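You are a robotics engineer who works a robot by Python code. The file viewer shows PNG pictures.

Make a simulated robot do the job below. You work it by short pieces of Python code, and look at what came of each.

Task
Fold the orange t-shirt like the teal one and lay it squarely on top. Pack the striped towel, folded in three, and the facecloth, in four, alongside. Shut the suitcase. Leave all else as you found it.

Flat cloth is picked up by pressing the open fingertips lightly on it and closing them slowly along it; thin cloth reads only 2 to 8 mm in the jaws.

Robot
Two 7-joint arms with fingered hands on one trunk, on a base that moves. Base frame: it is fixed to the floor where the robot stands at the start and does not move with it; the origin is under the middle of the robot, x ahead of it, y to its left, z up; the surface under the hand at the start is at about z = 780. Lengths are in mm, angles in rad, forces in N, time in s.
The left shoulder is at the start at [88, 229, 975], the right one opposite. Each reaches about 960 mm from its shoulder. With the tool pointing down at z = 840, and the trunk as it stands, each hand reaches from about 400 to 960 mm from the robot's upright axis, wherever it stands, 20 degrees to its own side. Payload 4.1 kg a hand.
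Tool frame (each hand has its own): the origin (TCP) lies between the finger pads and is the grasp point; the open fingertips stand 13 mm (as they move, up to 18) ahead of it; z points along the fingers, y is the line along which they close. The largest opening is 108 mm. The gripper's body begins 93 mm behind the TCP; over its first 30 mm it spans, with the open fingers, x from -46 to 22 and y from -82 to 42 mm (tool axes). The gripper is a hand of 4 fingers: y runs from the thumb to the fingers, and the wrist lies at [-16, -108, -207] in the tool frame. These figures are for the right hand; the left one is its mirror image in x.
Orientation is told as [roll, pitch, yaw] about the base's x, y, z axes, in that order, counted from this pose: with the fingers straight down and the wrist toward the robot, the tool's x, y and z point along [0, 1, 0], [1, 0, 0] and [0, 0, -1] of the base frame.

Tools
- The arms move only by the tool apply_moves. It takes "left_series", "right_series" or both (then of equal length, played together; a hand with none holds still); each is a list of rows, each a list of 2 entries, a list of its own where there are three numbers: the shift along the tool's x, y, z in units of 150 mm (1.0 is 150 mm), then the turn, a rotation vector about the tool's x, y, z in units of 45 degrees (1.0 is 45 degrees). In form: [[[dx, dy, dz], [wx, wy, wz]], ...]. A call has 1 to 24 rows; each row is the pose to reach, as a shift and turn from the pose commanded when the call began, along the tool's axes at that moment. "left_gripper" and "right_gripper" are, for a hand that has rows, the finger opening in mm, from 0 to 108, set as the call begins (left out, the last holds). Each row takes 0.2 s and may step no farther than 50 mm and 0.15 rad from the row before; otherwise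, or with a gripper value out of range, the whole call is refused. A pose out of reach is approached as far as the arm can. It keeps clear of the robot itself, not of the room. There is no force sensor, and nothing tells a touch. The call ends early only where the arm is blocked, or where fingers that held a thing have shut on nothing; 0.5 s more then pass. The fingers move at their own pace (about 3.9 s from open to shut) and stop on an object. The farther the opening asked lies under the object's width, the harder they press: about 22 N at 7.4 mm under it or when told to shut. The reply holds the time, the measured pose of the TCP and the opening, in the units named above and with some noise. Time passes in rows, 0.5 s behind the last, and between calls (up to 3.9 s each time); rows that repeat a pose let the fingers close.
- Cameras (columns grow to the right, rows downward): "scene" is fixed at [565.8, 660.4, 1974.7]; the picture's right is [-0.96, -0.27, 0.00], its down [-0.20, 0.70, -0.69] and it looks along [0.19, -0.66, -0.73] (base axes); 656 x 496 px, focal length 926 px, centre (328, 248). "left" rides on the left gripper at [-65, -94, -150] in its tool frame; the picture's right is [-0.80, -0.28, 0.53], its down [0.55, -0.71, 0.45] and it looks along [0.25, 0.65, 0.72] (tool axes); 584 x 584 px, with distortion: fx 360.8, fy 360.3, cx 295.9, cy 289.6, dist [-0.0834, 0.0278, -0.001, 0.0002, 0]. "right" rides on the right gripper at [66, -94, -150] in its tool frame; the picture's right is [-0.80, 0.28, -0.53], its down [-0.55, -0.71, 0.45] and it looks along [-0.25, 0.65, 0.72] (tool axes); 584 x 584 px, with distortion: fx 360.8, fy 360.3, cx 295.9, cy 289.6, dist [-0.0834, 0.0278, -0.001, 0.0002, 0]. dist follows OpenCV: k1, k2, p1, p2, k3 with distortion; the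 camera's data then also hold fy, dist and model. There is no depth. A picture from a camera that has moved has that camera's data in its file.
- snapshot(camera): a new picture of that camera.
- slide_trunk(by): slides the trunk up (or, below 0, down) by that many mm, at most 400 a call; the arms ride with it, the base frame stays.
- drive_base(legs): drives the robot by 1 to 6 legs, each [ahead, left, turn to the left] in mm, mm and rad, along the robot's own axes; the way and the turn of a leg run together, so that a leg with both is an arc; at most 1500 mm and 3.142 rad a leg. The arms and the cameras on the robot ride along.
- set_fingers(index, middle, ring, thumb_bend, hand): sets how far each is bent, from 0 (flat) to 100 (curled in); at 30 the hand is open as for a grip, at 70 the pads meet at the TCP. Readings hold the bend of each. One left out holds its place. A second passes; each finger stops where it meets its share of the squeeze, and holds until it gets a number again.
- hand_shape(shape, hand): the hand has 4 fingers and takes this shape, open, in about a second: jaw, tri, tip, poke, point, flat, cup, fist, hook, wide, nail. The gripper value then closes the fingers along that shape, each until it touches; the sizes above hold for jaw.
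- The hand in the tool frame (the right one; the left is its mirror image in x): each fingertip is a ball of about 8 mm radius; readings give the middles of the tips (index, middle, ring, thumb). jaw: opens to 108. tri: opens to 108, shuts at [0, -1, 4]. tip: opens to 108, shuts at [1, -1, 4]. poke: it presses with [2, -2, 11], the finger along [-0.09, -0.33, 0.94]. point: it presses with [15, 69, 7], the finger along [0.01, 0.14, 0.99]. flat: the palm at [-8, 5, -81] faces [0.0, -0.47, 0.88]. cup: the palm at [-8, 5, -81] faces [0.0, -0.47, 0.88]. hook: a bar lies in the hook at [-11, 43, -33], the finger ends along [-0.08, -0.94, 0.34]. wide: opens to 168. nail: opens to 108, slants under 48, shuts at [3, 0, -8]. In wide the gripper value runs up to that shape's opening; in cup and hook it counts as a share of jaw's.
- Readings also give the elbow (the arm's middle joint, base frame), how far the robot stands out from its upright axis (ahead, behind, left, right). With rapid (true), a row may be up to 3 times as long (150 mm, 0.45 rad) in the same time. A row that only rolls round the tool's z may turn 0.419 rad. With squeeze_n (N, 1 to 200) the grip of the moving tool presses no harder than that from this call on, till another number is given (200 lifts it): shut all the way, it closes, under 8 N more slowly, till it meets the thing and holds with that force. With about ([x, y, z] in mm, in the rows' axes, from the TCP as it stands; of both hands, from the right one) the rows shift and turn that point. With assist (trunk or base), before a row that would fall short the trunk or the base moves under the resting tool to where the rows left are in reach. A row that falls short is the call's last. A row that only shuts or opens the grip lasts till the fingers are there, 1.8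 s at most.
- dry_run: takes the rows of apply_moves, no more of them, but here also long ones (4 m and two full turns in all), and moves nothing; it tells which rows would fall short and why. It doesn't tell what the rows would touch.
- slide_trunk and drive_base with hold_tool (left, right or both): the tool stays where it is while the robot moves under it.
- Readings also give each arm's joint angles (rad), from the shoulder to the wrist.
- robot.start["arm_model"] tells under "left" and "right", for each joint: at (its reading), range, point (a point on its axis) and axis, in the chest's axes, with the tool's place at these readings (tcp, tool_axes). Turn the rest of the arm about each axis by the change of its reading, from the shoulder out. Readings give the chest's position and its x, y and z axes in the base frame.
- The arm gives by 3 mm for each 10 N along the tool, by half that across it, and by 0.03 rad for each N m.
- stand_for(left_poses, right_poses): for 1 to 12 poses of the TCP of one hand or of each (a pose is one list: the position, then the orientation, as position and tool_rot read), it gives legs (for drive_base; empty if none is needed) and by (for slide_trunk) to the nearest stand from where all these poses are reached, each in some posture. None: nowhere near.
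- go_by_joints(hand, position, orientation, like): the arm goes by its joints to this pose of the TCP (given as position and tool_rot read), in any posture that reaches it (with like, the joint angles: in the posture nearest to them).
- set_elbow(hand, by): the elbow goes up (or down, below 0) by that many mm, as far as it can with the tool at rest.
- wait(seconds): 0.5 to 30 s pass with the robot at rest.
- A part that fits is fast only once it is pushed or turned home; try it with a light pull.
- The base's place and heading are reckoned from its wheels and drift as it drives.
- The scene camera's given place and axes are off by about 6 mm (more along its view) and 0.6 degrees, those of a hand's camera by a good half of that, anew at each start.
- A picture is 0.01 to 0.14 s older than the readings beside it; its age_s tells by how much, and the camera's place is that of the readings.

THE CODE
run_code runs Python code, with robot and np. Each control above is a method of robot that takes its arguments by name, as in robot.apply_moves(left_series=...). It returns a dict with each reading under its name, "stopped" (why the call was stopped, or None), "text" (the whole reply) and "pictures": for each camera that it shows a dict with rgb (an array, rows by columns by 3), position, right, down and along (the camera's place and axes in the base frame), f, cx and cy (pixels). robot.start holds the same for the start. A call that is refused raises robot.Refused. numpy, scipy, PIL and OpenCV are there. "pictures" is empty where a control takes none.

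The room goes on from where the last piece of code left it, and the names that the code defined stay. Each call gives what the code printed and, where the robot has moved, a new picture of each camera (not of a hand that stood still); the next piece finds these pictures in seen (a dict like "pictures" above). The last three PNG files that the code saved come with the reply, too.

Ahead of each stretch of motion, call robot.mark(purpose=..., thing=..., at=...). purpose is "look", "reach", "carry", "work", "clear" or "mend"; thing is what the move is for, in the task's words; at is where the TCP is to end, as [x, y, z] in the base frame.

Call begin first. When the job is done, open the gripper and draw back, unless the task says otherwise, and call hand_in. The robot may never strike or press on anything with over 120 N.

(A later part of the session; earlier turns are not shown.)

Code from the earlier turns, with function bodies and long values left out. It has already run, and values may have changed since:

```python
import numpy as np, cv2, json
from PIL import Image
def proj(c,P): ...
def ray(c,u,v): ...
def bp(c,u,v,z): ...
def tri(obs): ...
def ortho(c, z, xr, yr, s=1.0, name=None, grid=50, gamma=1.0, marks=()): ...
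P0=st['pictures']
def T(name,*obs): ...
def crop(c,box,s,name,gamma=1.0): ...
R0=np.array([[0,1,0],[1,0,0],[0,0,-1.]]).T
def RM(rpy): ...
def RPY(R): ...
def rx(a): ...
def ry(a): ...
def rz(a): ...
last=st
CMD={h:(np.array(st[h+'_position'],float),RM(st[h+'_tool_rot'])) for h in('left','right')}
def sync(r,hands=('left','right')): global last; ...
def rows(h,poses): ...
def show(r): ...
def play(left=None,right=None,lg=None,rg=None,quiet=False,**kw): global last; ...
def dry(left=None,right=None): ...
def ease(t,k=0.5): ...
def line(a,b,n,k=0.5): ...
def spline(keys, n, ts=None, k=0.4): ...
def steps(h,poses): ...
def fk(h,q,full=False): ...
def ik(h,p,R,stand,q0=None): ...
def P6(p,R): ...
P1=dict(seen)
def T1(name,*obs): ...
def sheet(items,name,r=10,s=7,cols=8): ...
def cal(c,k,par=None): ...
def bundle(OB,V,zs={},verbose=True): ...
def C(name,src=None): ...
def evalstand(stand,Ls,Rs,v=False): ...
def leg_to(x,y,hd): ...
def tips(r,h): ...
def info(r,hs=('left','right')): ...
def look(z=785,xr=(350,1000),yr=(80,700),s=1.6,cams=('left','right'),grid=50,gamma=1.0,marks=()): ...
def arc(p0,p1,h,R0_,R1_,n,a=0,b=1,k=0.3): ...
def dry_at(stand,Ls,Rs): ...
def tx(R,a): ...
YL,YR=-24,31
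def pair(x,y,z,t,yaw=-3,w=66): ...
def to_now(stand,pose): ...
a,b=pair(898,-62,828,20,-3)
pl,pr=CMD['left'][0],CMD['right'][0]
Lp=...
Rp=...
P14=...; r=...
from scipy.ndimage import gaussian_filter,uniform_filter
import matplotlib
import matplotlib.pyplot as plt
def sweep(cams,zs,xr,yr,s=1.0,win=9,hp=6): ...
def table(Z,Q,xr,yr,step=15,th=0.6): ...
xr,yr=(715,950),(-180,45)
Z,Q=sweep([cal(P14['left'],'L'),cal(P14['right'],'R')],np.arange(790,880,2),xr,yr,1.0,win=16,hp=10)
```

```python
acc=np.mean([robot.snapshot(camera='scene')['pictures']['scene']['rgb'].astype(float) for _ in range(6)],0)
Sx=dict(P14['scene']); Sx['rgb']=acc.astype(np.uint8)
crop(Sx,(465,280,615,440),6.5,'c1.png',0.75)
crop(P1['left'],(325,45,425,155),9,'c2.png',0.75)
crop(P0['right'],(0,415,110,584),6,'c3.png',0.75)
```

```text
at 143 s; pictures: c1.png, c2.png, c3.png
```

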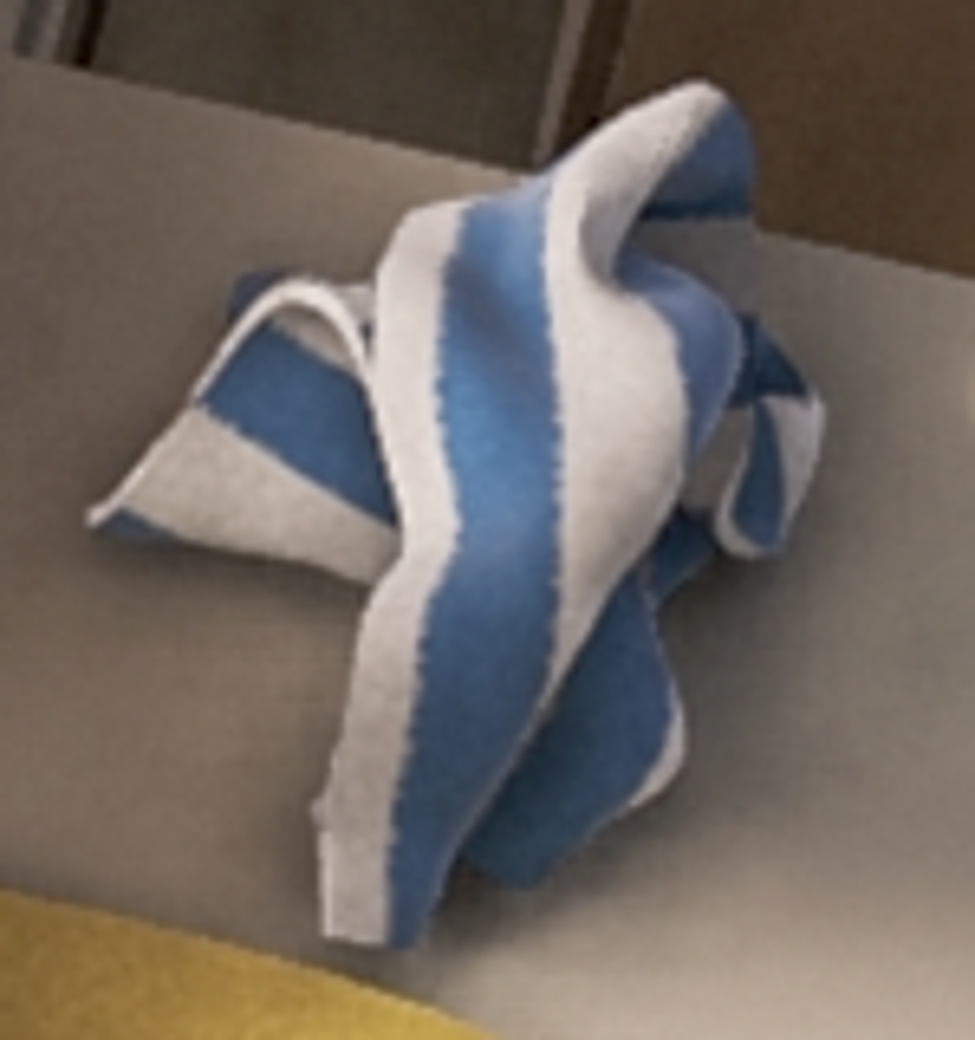

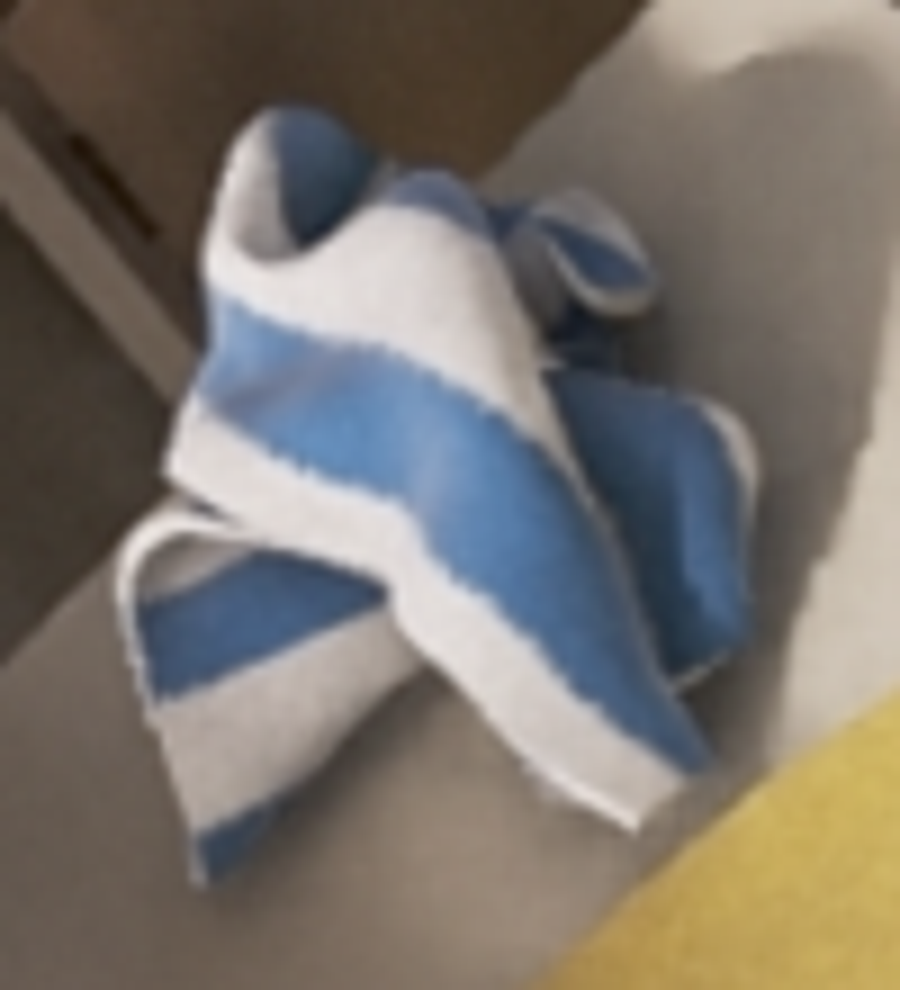

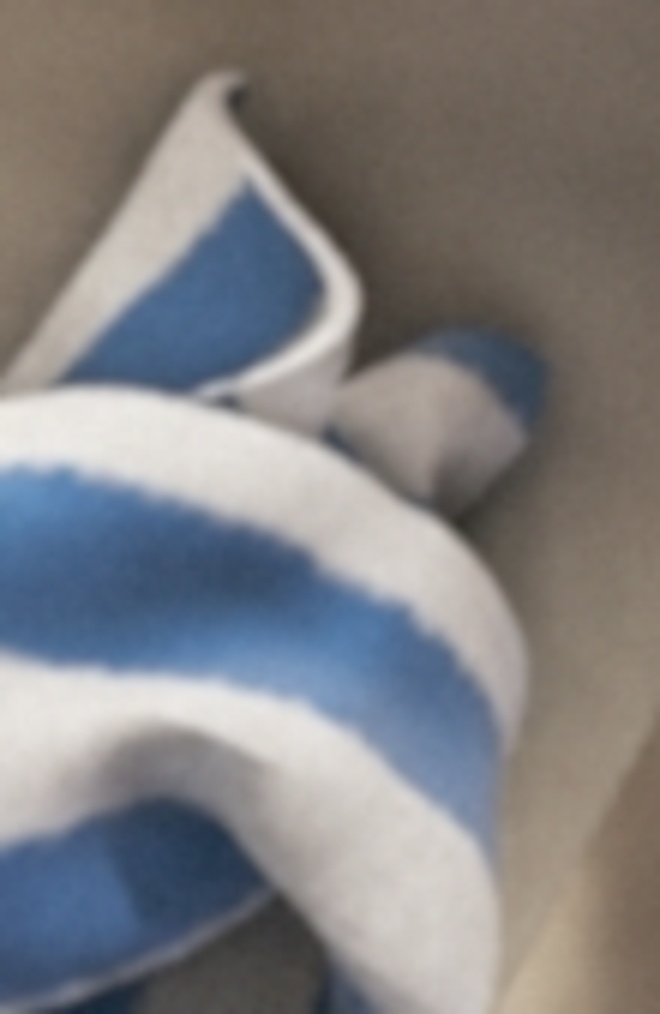

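```python
Sc=cal(Sx,'S'); L1c=cal(P1['left'],'L'); R1c=cal(P1['right'],'R')
A=T1('A',(Sc,514.3,424),(L1c,395.5,136.9),(R1c,133,498))
T1('A blue',(Sc,528.5,425.5),(L1c,404,130.2))
T1('edge mid',(Sc,526,366),(L1c,367.3,110))
T1('edge top',(Sc,523,321),(L1c,343.3,97))
T1('peak',(Sc,573,293),(L1c,355.5,57))
T1('lobe',(Sc,545,416),(L1c,408,115.5))
stand=(45,230,-0.1)
robot.mark(purpose='reach',thing='striped towel',at=[490,-150,930])
r=robot.drive_base(legs=[leg_to(*stand)]); sync(r); show(r)
Rp=spline([CMD['right'],(np.array([485,-140,935.]),rz(0)@R0)],11)
Lp=spline([CMD['left'],(np.array([560,200,1010.]),rz(-75)@R0)],11)
r=dry(Lp,Rp)
if 'short' not in r['text']:
    r=play(Lp,Rp,lg=60,rg=56)
```

```text
A [ 503. -145.  796.] [0.3 0.6 0.8]
A blue [ 482. -156.  785.] [0.8 0.8]
edge mid [ 502. -238.  820.] [1.4 1.4]
edge top [ 518. -312.  837.] [0. 0.]
peak [ 444. -390.  838.] [3.4 3.4]
lobe [ 459. -178.  786.] [0.4 0.4]
t 144.7 stopped: None base [47.2, 228.2, -0.104] chest [51.6, 228.7, 1140.4]
  left [678.9, 125.2, 1010.2] [-0.037, 0.082, -0.332] w 24.1 err [0. 0. 0.] elbow [539.0, 516.0, 1193.0] q [1.55, 0.66, -1.26, 1.92, 1.1, -1.41, 1.4]
  right [684.7, -44.8, 1009.8] [0.045, 0.075, 0.634] w 25.2 err [0. 0. 0.] elbow [347.0, -315.0, 1152.0] q [1.2, 1.12, -0.89, 1.9, 1.49, -1.21, 0.31]
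right hand would fall short: row 10, 11 (row 10: joint 3, 4 at its end (1 is at the shoulder); short by 10.0 mm and 0.035 rad; another posture of the arm reaches the last pose; with assist the robot looks for a place from which the rows are in reach)
left fingertips at the last pose, as now bent (base frame): [[557.0, 179.0, 1005.0], [575.0, 183.0, 1005.0], [592.0, 187.0, 1008.0], [556.0, 220.0, 1006.0]]
right fingertips at the last pose, as now bent (base frame): [[505.0, -131.0, 930.0], [506.0, -150.0, 931.0], [506.0, -167.0, 935.0], [464.0, -141.0, 931.0]]
at 145 s; pictures: scene, right, left
```

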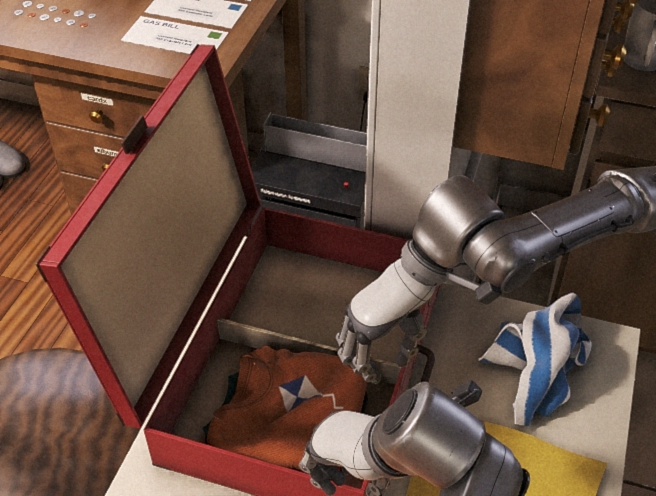

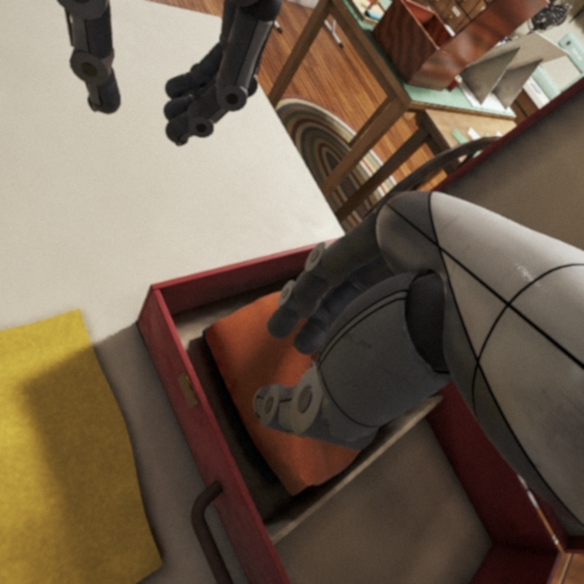

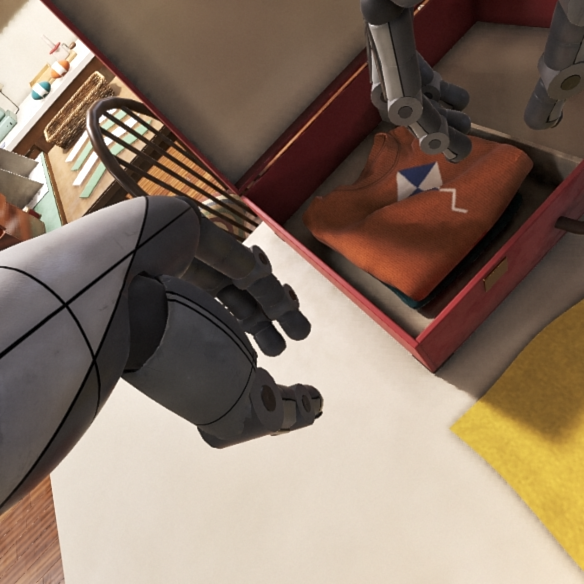

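```python
Rp=spline([CMD['right'],(np.array([560,-135,945.]),rz(15)@R0),(np.array([497,-166,875.]),rz(0)@R0)],12)
Lp=spline([CMD['left'],(np.array([560,230,1010.]),rz(-75)@R0)],12)
r=dry(Lp,Rp)
if 'short' not in r['text']:
    r=play(Lp,Rp,lg=60,rg=52)
    P15=look(795,(380,620),(-330,-80),4,grid=20,gamma=0.7,cams=('left','right'))
```

```text
every row is in reach
left fingertips at the last pose, as now bent (base frame): [[557.0, 208.0, 1005.0], [575.0, 213.0, 1005.0], [591.0, 217.0, 1008.0], [555.0, 250.0, 1006.0]]
right fingertips at the last pose, as now bent (base frame): [[517.0, -157.0, 871.0], [518.0, -176.0, 871.0], [518.0, -193.0, 875.0], [476.0, -167.0, 872.0]]
t 148.2 stopped: None base [47.2, 228.2, -0.104] chest [49.6, 229.1, 1141.4]
  left [560.1, 229.6, 1009.4] [0.002, 0.0, -1.304] w 57.4 err [ 0.1 -0.4 -0.6] elbow [473.0, 676.0, 1192.0] q [1.38, 1.09, -1.12, 2.34, 1.45, -0.98, 0.41]
  right [496.5, -165.5, 875.4] [0.0, -0.004, 0.002] w 48.7 err [-0.5  0.5  0.4] elbow [130.0, -398.0, 1154.0] q [0.44, 1.61, -0.84, 2.49, 0.62, -0.96, 1.25]
at 148 s; pictures: scene, right, left, o1.png, o2.png
```

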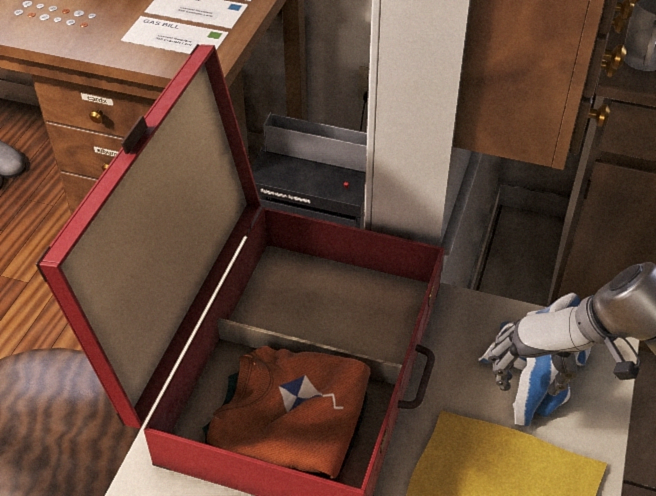

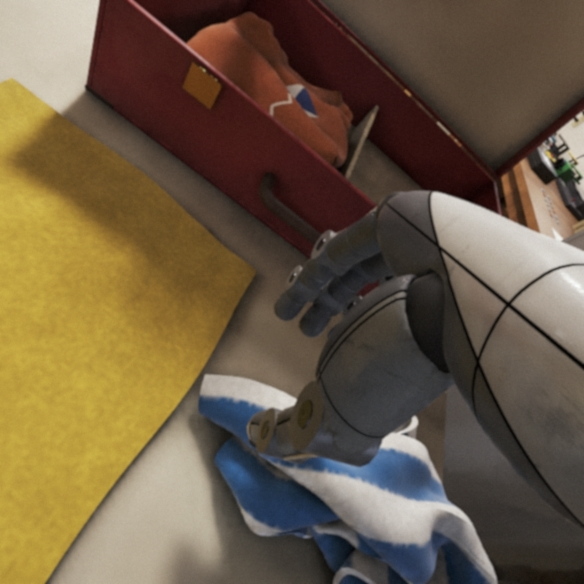

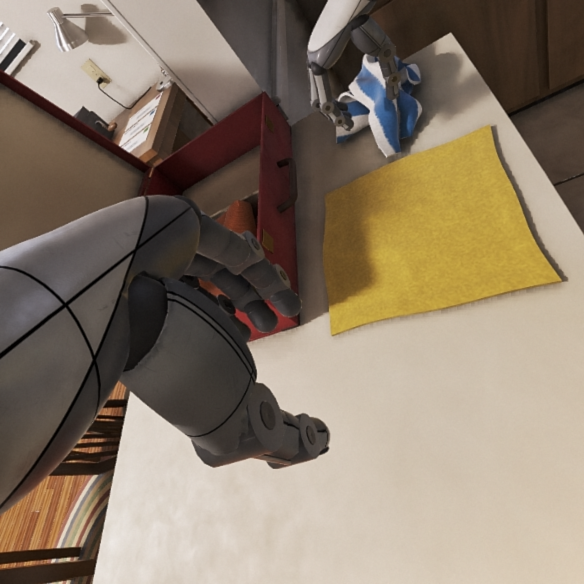

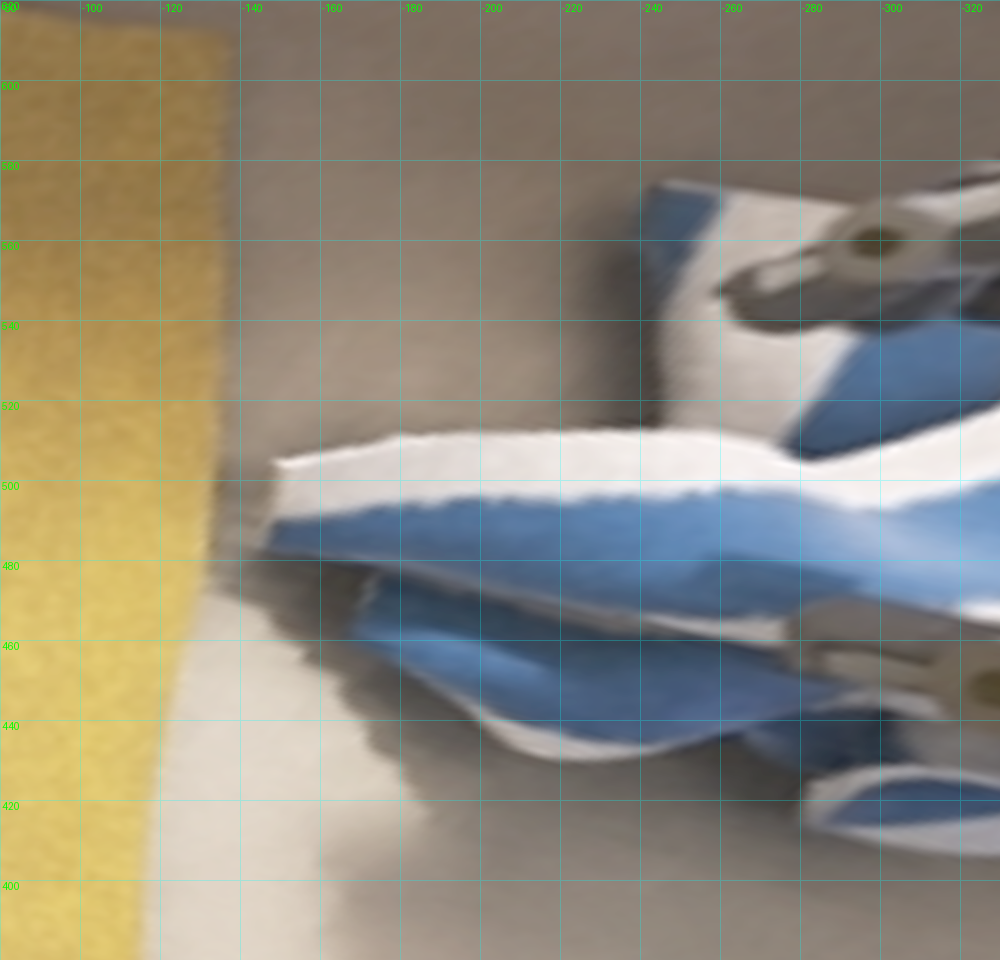

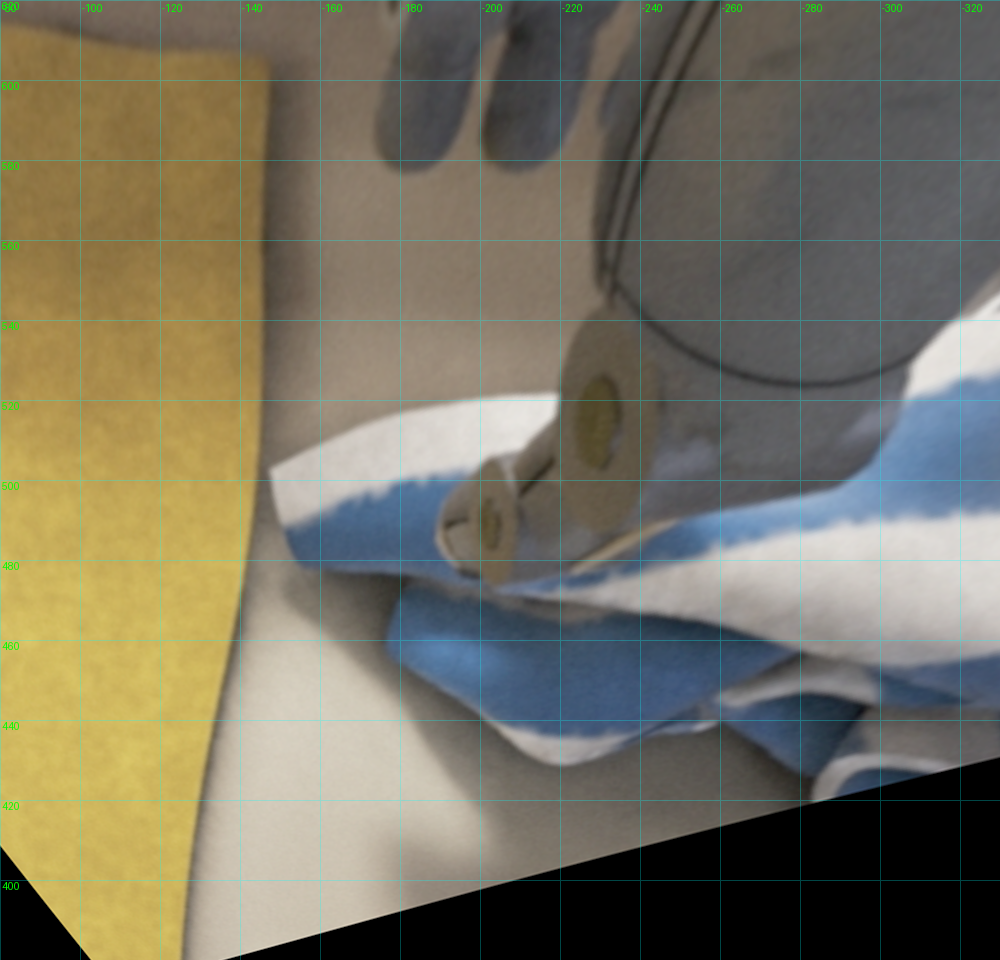

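```python
g=np.array([497,-165,794.])
r=play(None,line(CMD['right'],(g,R0),6,0.7),quiet=True)
robot.mark(purpose='work',thing='striped towel',at=[520,60,1230])
r=play(None,[CMD['right']]*10,rg=0,squeeze_n=22); info(r,['right'])
r=play(None,spline([CMD['right'],(g+[8,-10,60],rz(8)@R0),(g+[35,-30,130],rz(25)@R0)],8)); info(r,['right'])
```

```text
t 155.1 stopped: None base [47.2, 228.2, -0.104] chest [49.4, 229.2, 1140.5]
  left [559.9, 229.7, 1009.4] [0.002, 0.0, -1.304] w 57.4 err [-0.1 -0.3 -0.6] elbow [473.0, 675.0, 1192.0] q [1.38, 1.09, -1.12, 2.34, 1.45, -0.99, 0.41]
  right [497.6, -165.5, 794.2] [0.0, -0.004, 0.002] w 0.0 err [ 0.6 -0.5  0.2] elbow [135.0, -394.0, 1089.0] q [0.34, 1.46, -0.93, 2.37, 0.39, -0.93, 1.26]
right tips [[501.6, -155.2, 789.4], [501.8, -175.8, 789.4], [497.5, -192.9, 794.4], [491.0, -165.0, 789.1]] bend [69.0, 71.0, 72.0, 70.0]
t 157.2 stopped: None base [47.2, 228.2, -0.104] chest [49.7, 229.0, 1140.4]
  left [560.0, 229.5, 1009.4] [0.002, 0.0, -1.304] w 57.4 err [ 0.  -0.5 -0.6] elbow [473.0, 676.0, 1192.0] q [1.38, 1.09, -1.12, 2.34, 1.45, -0.99, 0.41]
  right [532.2, -195.1, 924.1] [0.002, 0.0, 0.436] w 0.0 err [ 0.2 -0.1  0.1] elbow [132.0, -393.0, 1210.0] q [0.7, 1.72, -0.9, 2.31, 1.3, -0.67, 0.43]
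right tips [[531.9, -183.2, 918.6], [540.5, -207.3, 919.1], [542.8, -220.8, 923.8], [525.8, -197.4, 919.7]] bend [69.0, 71.0, 72.0, 70.0]
at 157 s; pictures: scene, right
```

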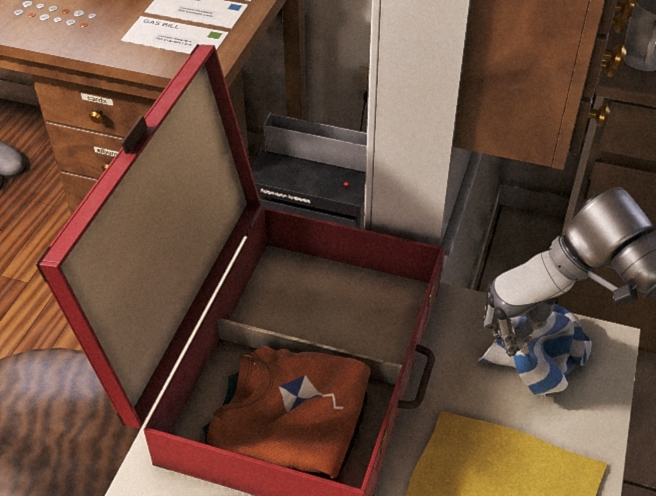

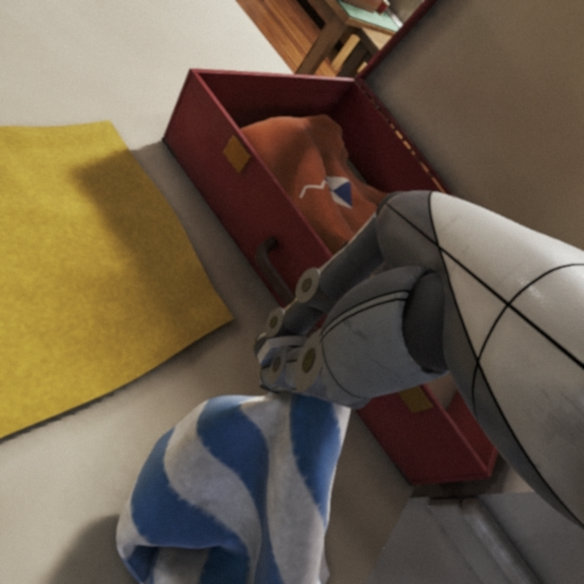

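```python
Rp=spline([CMD['right'],(np.array([545,-200,1080.]),rz(40)@ry(-8)@R0),(np.array([545,-140,1230.]),rz(50)@ry(-25)@R0)],14)
r=dry(None,Rp)
if 'short' not in r['text']:
    r=play(None,Rp)
    P16={n:robot.snapshot(camera=n)['pictures'][n] for n in('left','scene')}
    Image.fromarray(P16['left']['rgb']).resize((1168,1168),Image.BICUBIC).save('c1.png')
    crop(P16['scene'],(420,130,656,430),3.5,'c2.png',0.75)
```

```text
every row is in reach
right fingertips at the last pose, as now bent (base frame): [[540.0, -128.0, 1227.0], [558.0, -146.0, 1226.0], [564.0, -158.0, 1229.0], [541.0, -143.0, 1223.0]]
t 160.8 stopped: None base [47.2, 228.2, -0.104] chest [49.6, 228.9, 1141.0]
  left [559.9, 229.5, 1009.4] [0.002, 0.0, -1.304] w 57.4 err [-0.1 -0.5 -0.6] elbow [473.0, 676.0, 1192.0] q [1.38, 1.09, -1.12, 2.34, 1.45, -0.98, 0.41]
  right [544.6, -140.5, 1230.0] [-0.002, -0.436, 0.873] w 0.0 err [-0.4 -0.5  0. ] elbow [119.0, -379.0, 1270.0] q [1.09, 1.81, -0.53, 2.0, 2.44, -0.89, -0.4]
at 161 s; pictures: scene, right, c1.png, c2.png
```

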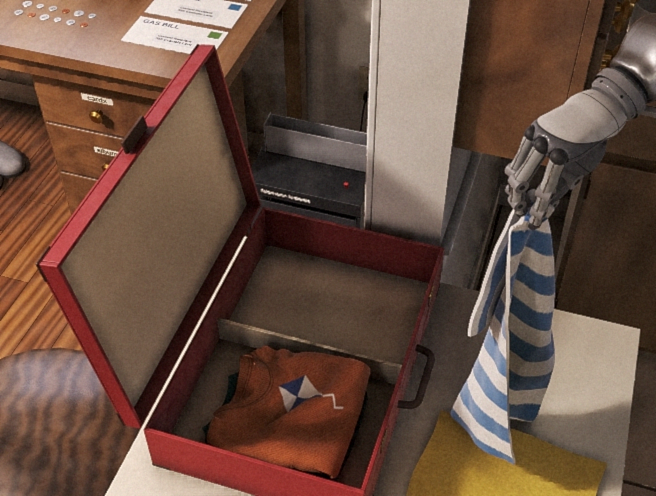

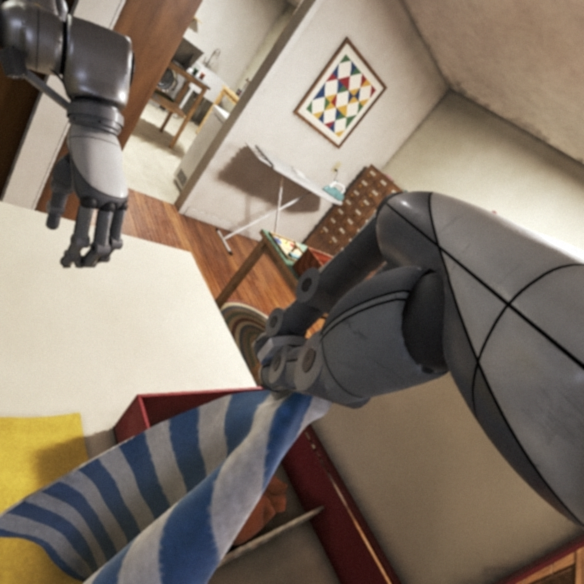

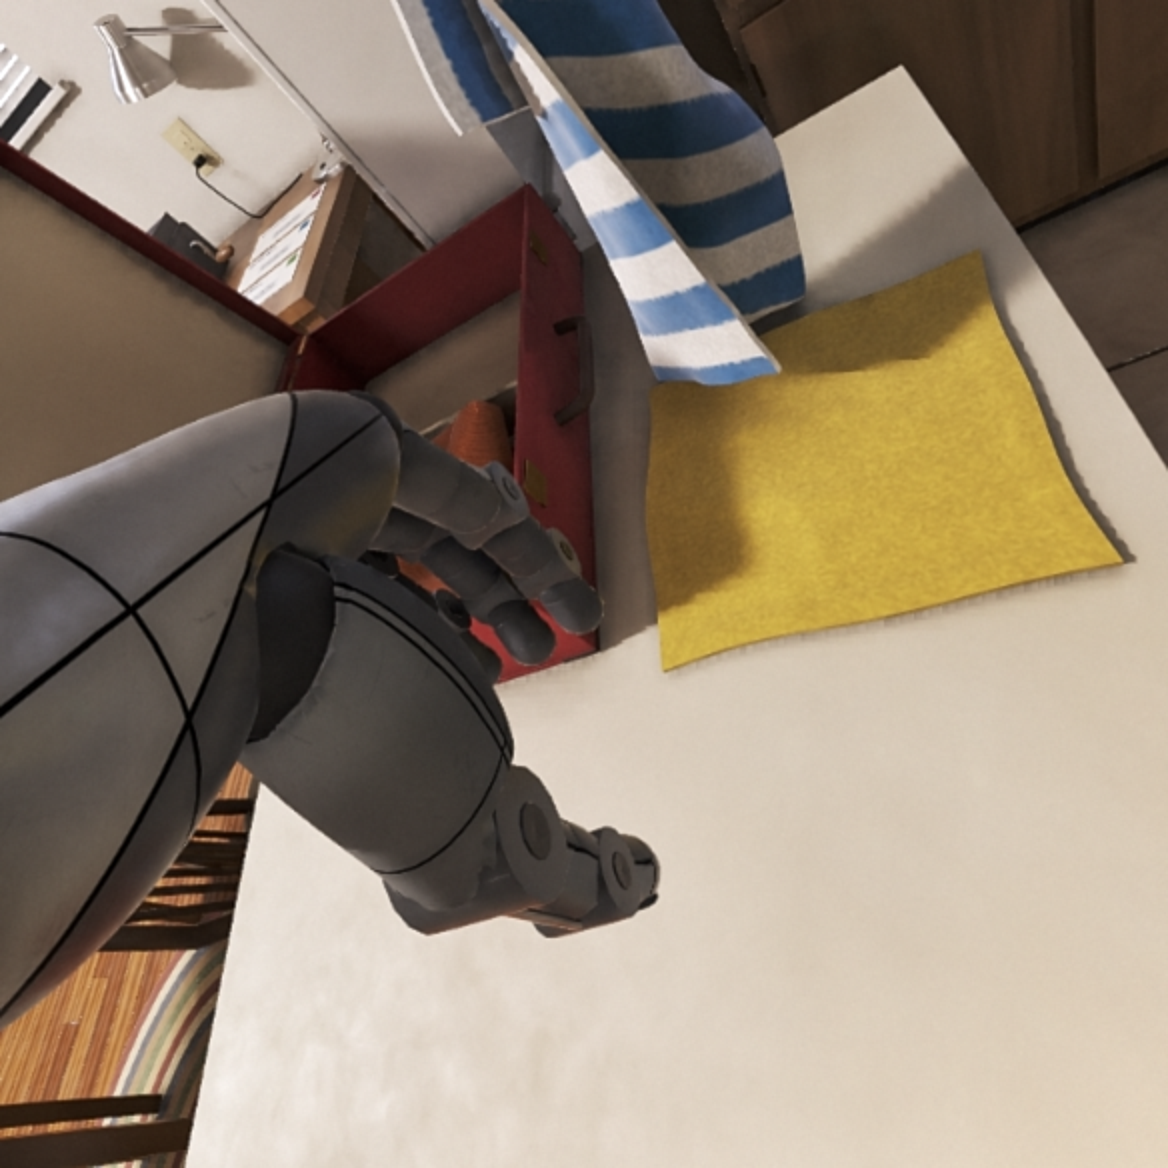

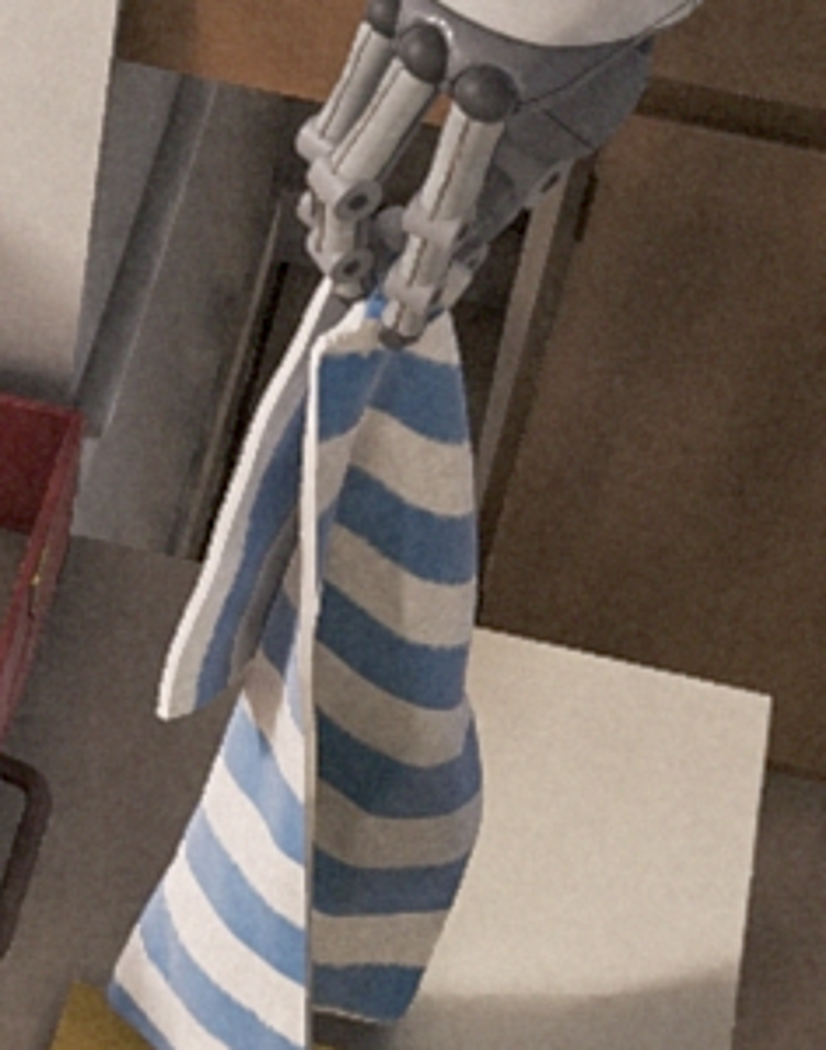

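```python
Sc=cal(P16['scene'],'S'); cl=cal(P16['left'],'L')
B=T1('B',(Sc,466,334.5),(cl,229.5,67.5))
D=T1('D',(Sc,514.5,463),(cl,390,185.5))
T1('B blue',(Sc,476,333),(cl,241,62))
T1('low fold',(Sc,451,414),(cl,327,189))
T1('low far',(Sc,536,421),(cl,402,148))
tcp=np.array(last['right_position']); print(np.linalg.norm(B-tcp),np.linalg.norm(D-tcp))
crop(P16['left'],(170,0,420,210),4.5,'c1.png',0.6)
crop(P16['scene'],(430,190,590,480),3.8,'c2.png',0.6)
```

```text
B [ 595.  -97. 1038.] [1.8 1.8]
D [502. -52. 834.] [6.7 6.7]
B blue [ 584. -107. 1033.] [2.6 2.6]
low fold [ 598. -125.  813.] [1.4 1.4]
low far [ 475. -166.  784.] [4. 4.]
203.33931908821924 408.2864814774548
at 161 s; pictures: c1.png, c2.png
```

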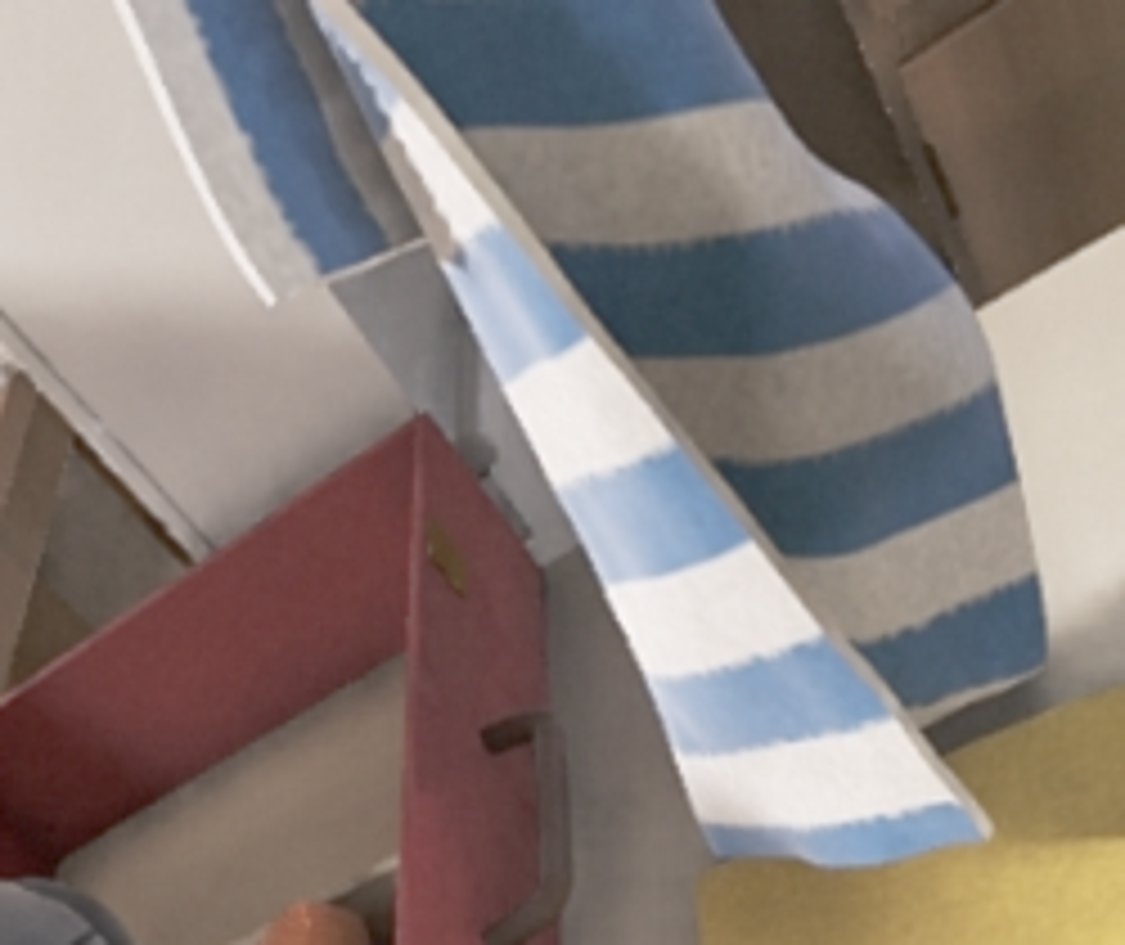

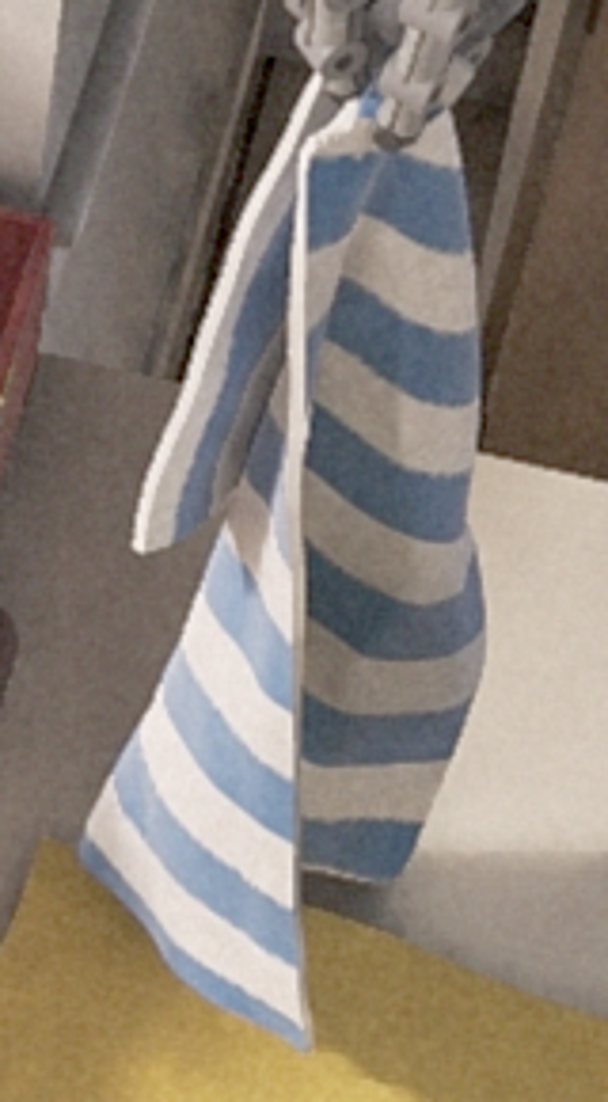

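```python
RLh=rz(-15)@rx(-60)@R0
Rp=spline([CMD['right'],(np.array([555,-115,1275.]),rz(58)@ry(-25)@R0),(np.array([595,10,1285.]),rz(82)@ry(-25)@R0)],14,ts=[0,1,3.2])
Lp=spline([CMD['left'],(np.array([640,235,1150.]),RLh)],14)
print(steps('left',Lp),steps('right',Rp))
r=dry(Lp,Rp)
if 'short' not in r['text']:
    robot.mark(purpose='reach',thing='striped towel',at=[640,235,1150])
    r=play(Lp,Rp,lg=64)
```

```text
(np.float64(14.1), 0.126) (np.float64(16.6), 0.053)
every row is in reach
left fingertips at the last pose, as now bent (base frame): [[674.0, 218.0, 1154.0], [677.0, 226.0, 1138.0], [680.0, 237.0, 1125.0], [603.0, 244.0, 1144.0]]
right fingertips at the last pose, as now bent (base frame): [[584.0, 18.0, 1282.0], [609.0, 12.0, 1281.0], [621.0, 5.0, 1284.0], [593.0, 7.0, 1278.0]]
t 169.0 stopped: None base [47.2, 228.2, -0.102] chest [50.6, 229.8, 1140.6]
  left [640.1, 235.5, 1148.8] [-1.045, -0.002, -0.265] w 64.7 err [ 0.1  0.5 -1.2] elbow [417.0, 740.0, 1171.0] q [1.16, 1.27, -0.88, 2.25, 1.33, -0.58, 1.65]
  right [594.9, 10.6, 1284.9] [0.0, -0.433, 1.426] w 0.0 err [-0.1  0.6 -0.1] elbow [333.0, -316.0, 1239.0] q [1.44, 1.2, -0.56, 1.68, 2.4, -1.3, -0.47]
at 169 s; pictures: scene, right, left
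```

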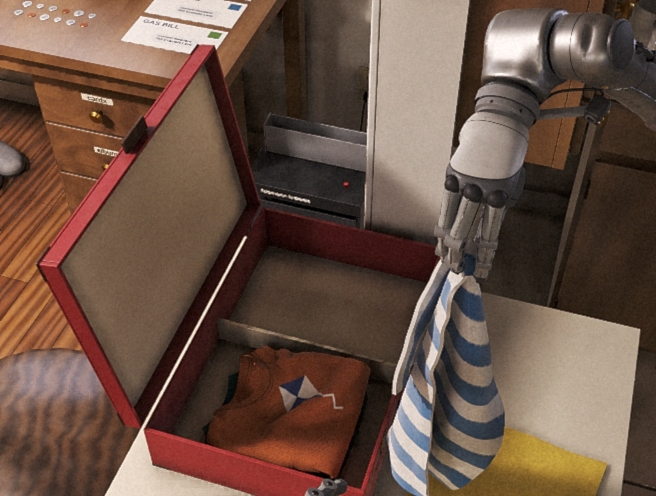

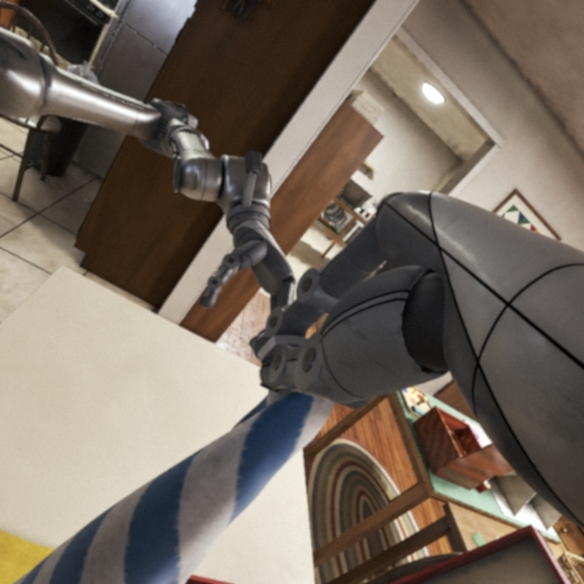

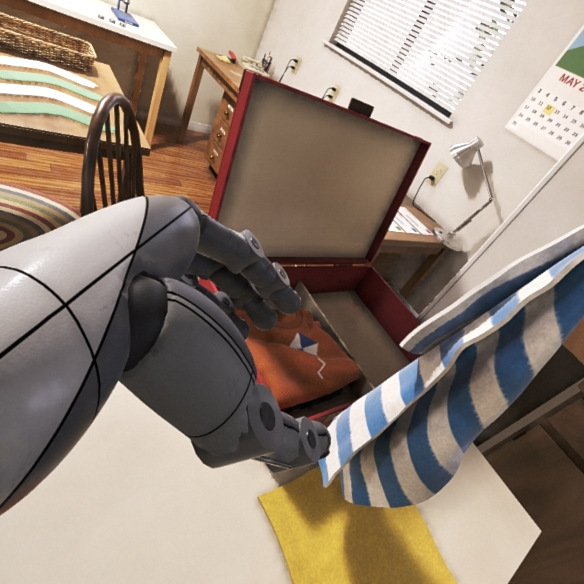

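```python
P17={n:robot.snapshot(camera=n)['pictures'][n] for n in('left','scene')}
crop(P17['left'],(310,215,584,515),3.6,'c1.png',0.7)
crop(P17['scene'],(370,240,520,496),4.2,'c2.png',0.7)
Sc=cal(P17['scene'],'S'); cl=cal(P17['left'],'L')
B=T1('B',(Sc,393,394),(cl,400,345))
T1('D',(Sc,427,500),(cl,326,488))
```

```text
B [ 659.   49. 1084.] [0.2 0.2]
D [601.  42. 850.] [1.4 1.4]
at 172 s; pictures: c1.png, c2.png
```

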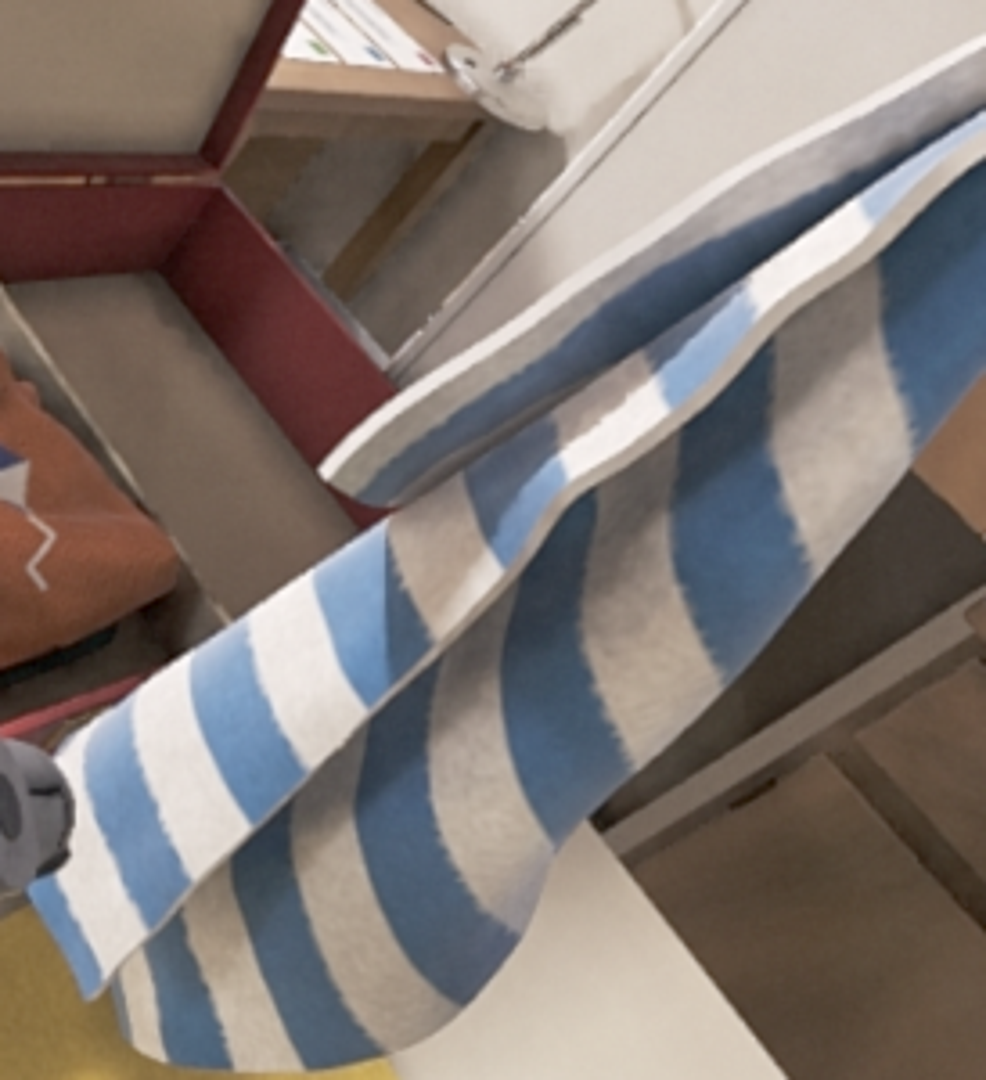

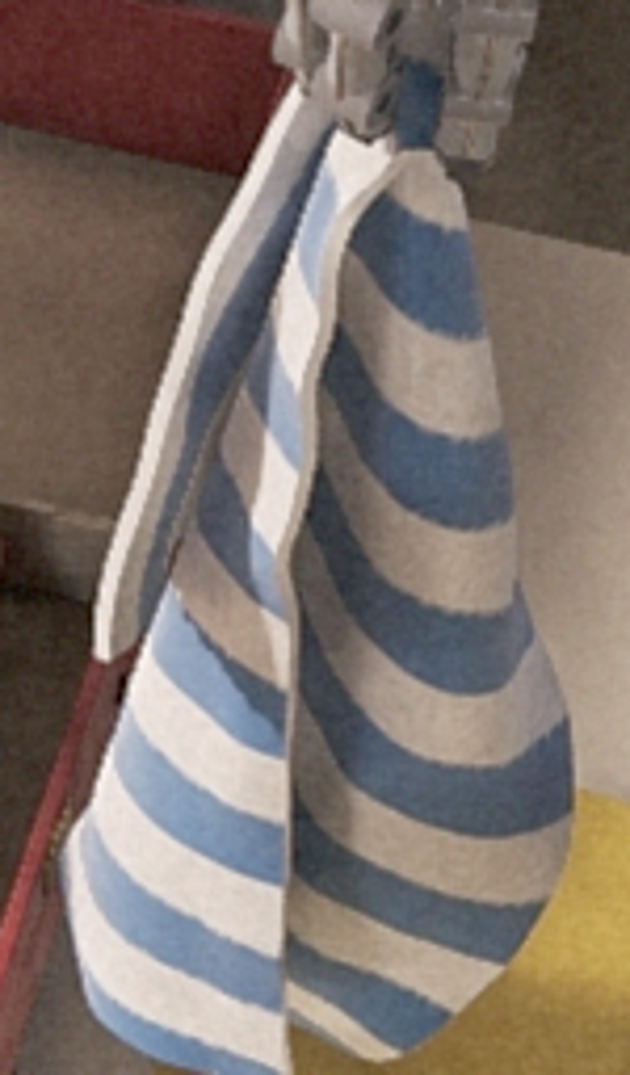

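```python
def sc(u,v): return (Sc,370+u/4.2-0.4,240+v/4.2-0.4)
def lc(u,v): return (cl,310+u/3.6-0.35,215+v/3.6-0.35)
B=T1('B',sc(100,657),lc(322,474))
B1=T1('B w/b',sc(133,634),lc(358,497))
B2=T1('B b/w',sc(163,598),lc(397,500))
T1('AD edge 7',sc(287,690),lc(437,643))
T1('AD edge 6',sc(283,565),lc(570,483))
T1('AD edge 6b',sc(290,612),lc(505,568))
T1('ridge',sc(174,590),lc(388,520))
# short edge: points seen in left, matched on the scene curve
edgeS=np.array([(100,640),(108,580),(135,480),(165,380),(205,270)]); 
for u,v in[(370,425),(440,375),(560,297),(700,200)]:
    best=min(((sum(tri([sc(*(edgeS[i]+(edgeS[i+1]-edgeS[i])*t)),lc(u,v)])[1]),tuple(tri([sc(*(edgeS[i]+(edgeS[i+1]-edgeS[i])*t)),lc(u,v)])[0].round())) for i in range(4) for t in np.linspace(0,1,12)))
    print(best)
```

```text
B [ 658.   52. 1084.] [0.3 0.3]
B w/b [ 651.   39. 1080.] [0.4 0.4]
B b/w [ 645.   25. 1081.] [0.2 0.2]
AD edge 7 [ 607.   39. 1070.] [0.5 0.5]
AD edge 6 [ 614.   43. 1132.] [1.5 1.5]
AD edge 6b [ 610.   32. 1097.] [1.1 1.1]
ridge [ 645.   11. 1066.] [0.7 0.7]
(np.float64(0.19199032231441232), (np.float64(657.0), np.float64(55.0), np.float64(1107.0)))
(np.float64(0.27039570660386375), (np.float64(657.0), np.float64(38.0), np.float64(1123.0)))
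(np.float64(0.05113001000566407), (np.float64(654.0), np.float64(21.0), np.float64(1155.0)))
(np.float64(0.40802680561165594), (np.float64(647.0), np.float64(15.0), np.float64(1195.0)))
at 172 s; pictures: none, as the robot has not moved
```

```python
RLh=rz(-23)@rx(-65)@R0
g=np.array([652,38,1101.])
Lp=spline([CMD['left'],(g-70*RLh[:,2],RLh),(g,RLh)],12,ts=[0,1.3,2.3],k=0.5)
r=dry(Lp,None)
if 'short' not in r['text']:
    robot.mark(purpose='reach',thing='striped towel',at=g.tolist())
    r=play(Lp,None,lg=40); info(r,['left'])
```

```text
every row is in reach
left fingertips at the last pose, as now bent (base frame): [[685.0, 16.0, 1107.0], [689.0, 23.0, 1090.0], [693.0, 32.0, 1075.0], [616.0, 52.0, 1095.0]]
t 175.5 stopped: None base [47.2, 228.2, -0.104] chest [51.0, 229.0, 1139.8]
  left [651.9, 38.0, 1100.3] [-1.133, 0.002, -0.398] w 37.4 err [-0.1  0.  -0.7] elbow [519.0, 576.0, 1089.0] q [1.22, 0.72, -1.01, 1.96, 1.01, -0.6, 1.76]
  right [594.7, 9.7, 1284.8] [0.0, -0.435, 1.426] w 0.0 err [-0.3 -0.3 -0.2] elbow [333.0, -316.0, 1239.0] q [1.44, 1.2, -0.56, 1.67, 2.4, -1.3, -0.47]
left tips [[673.9, 19.6, 1105.5], [677.8, 28.0, 1089.8], [681.8, 36.8, 1074.9], [624.6, 46.6, 1096.7]] bend [55.0, 55.0, 55.0, 57.0]
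at 176 s; pictures: scene, left
```

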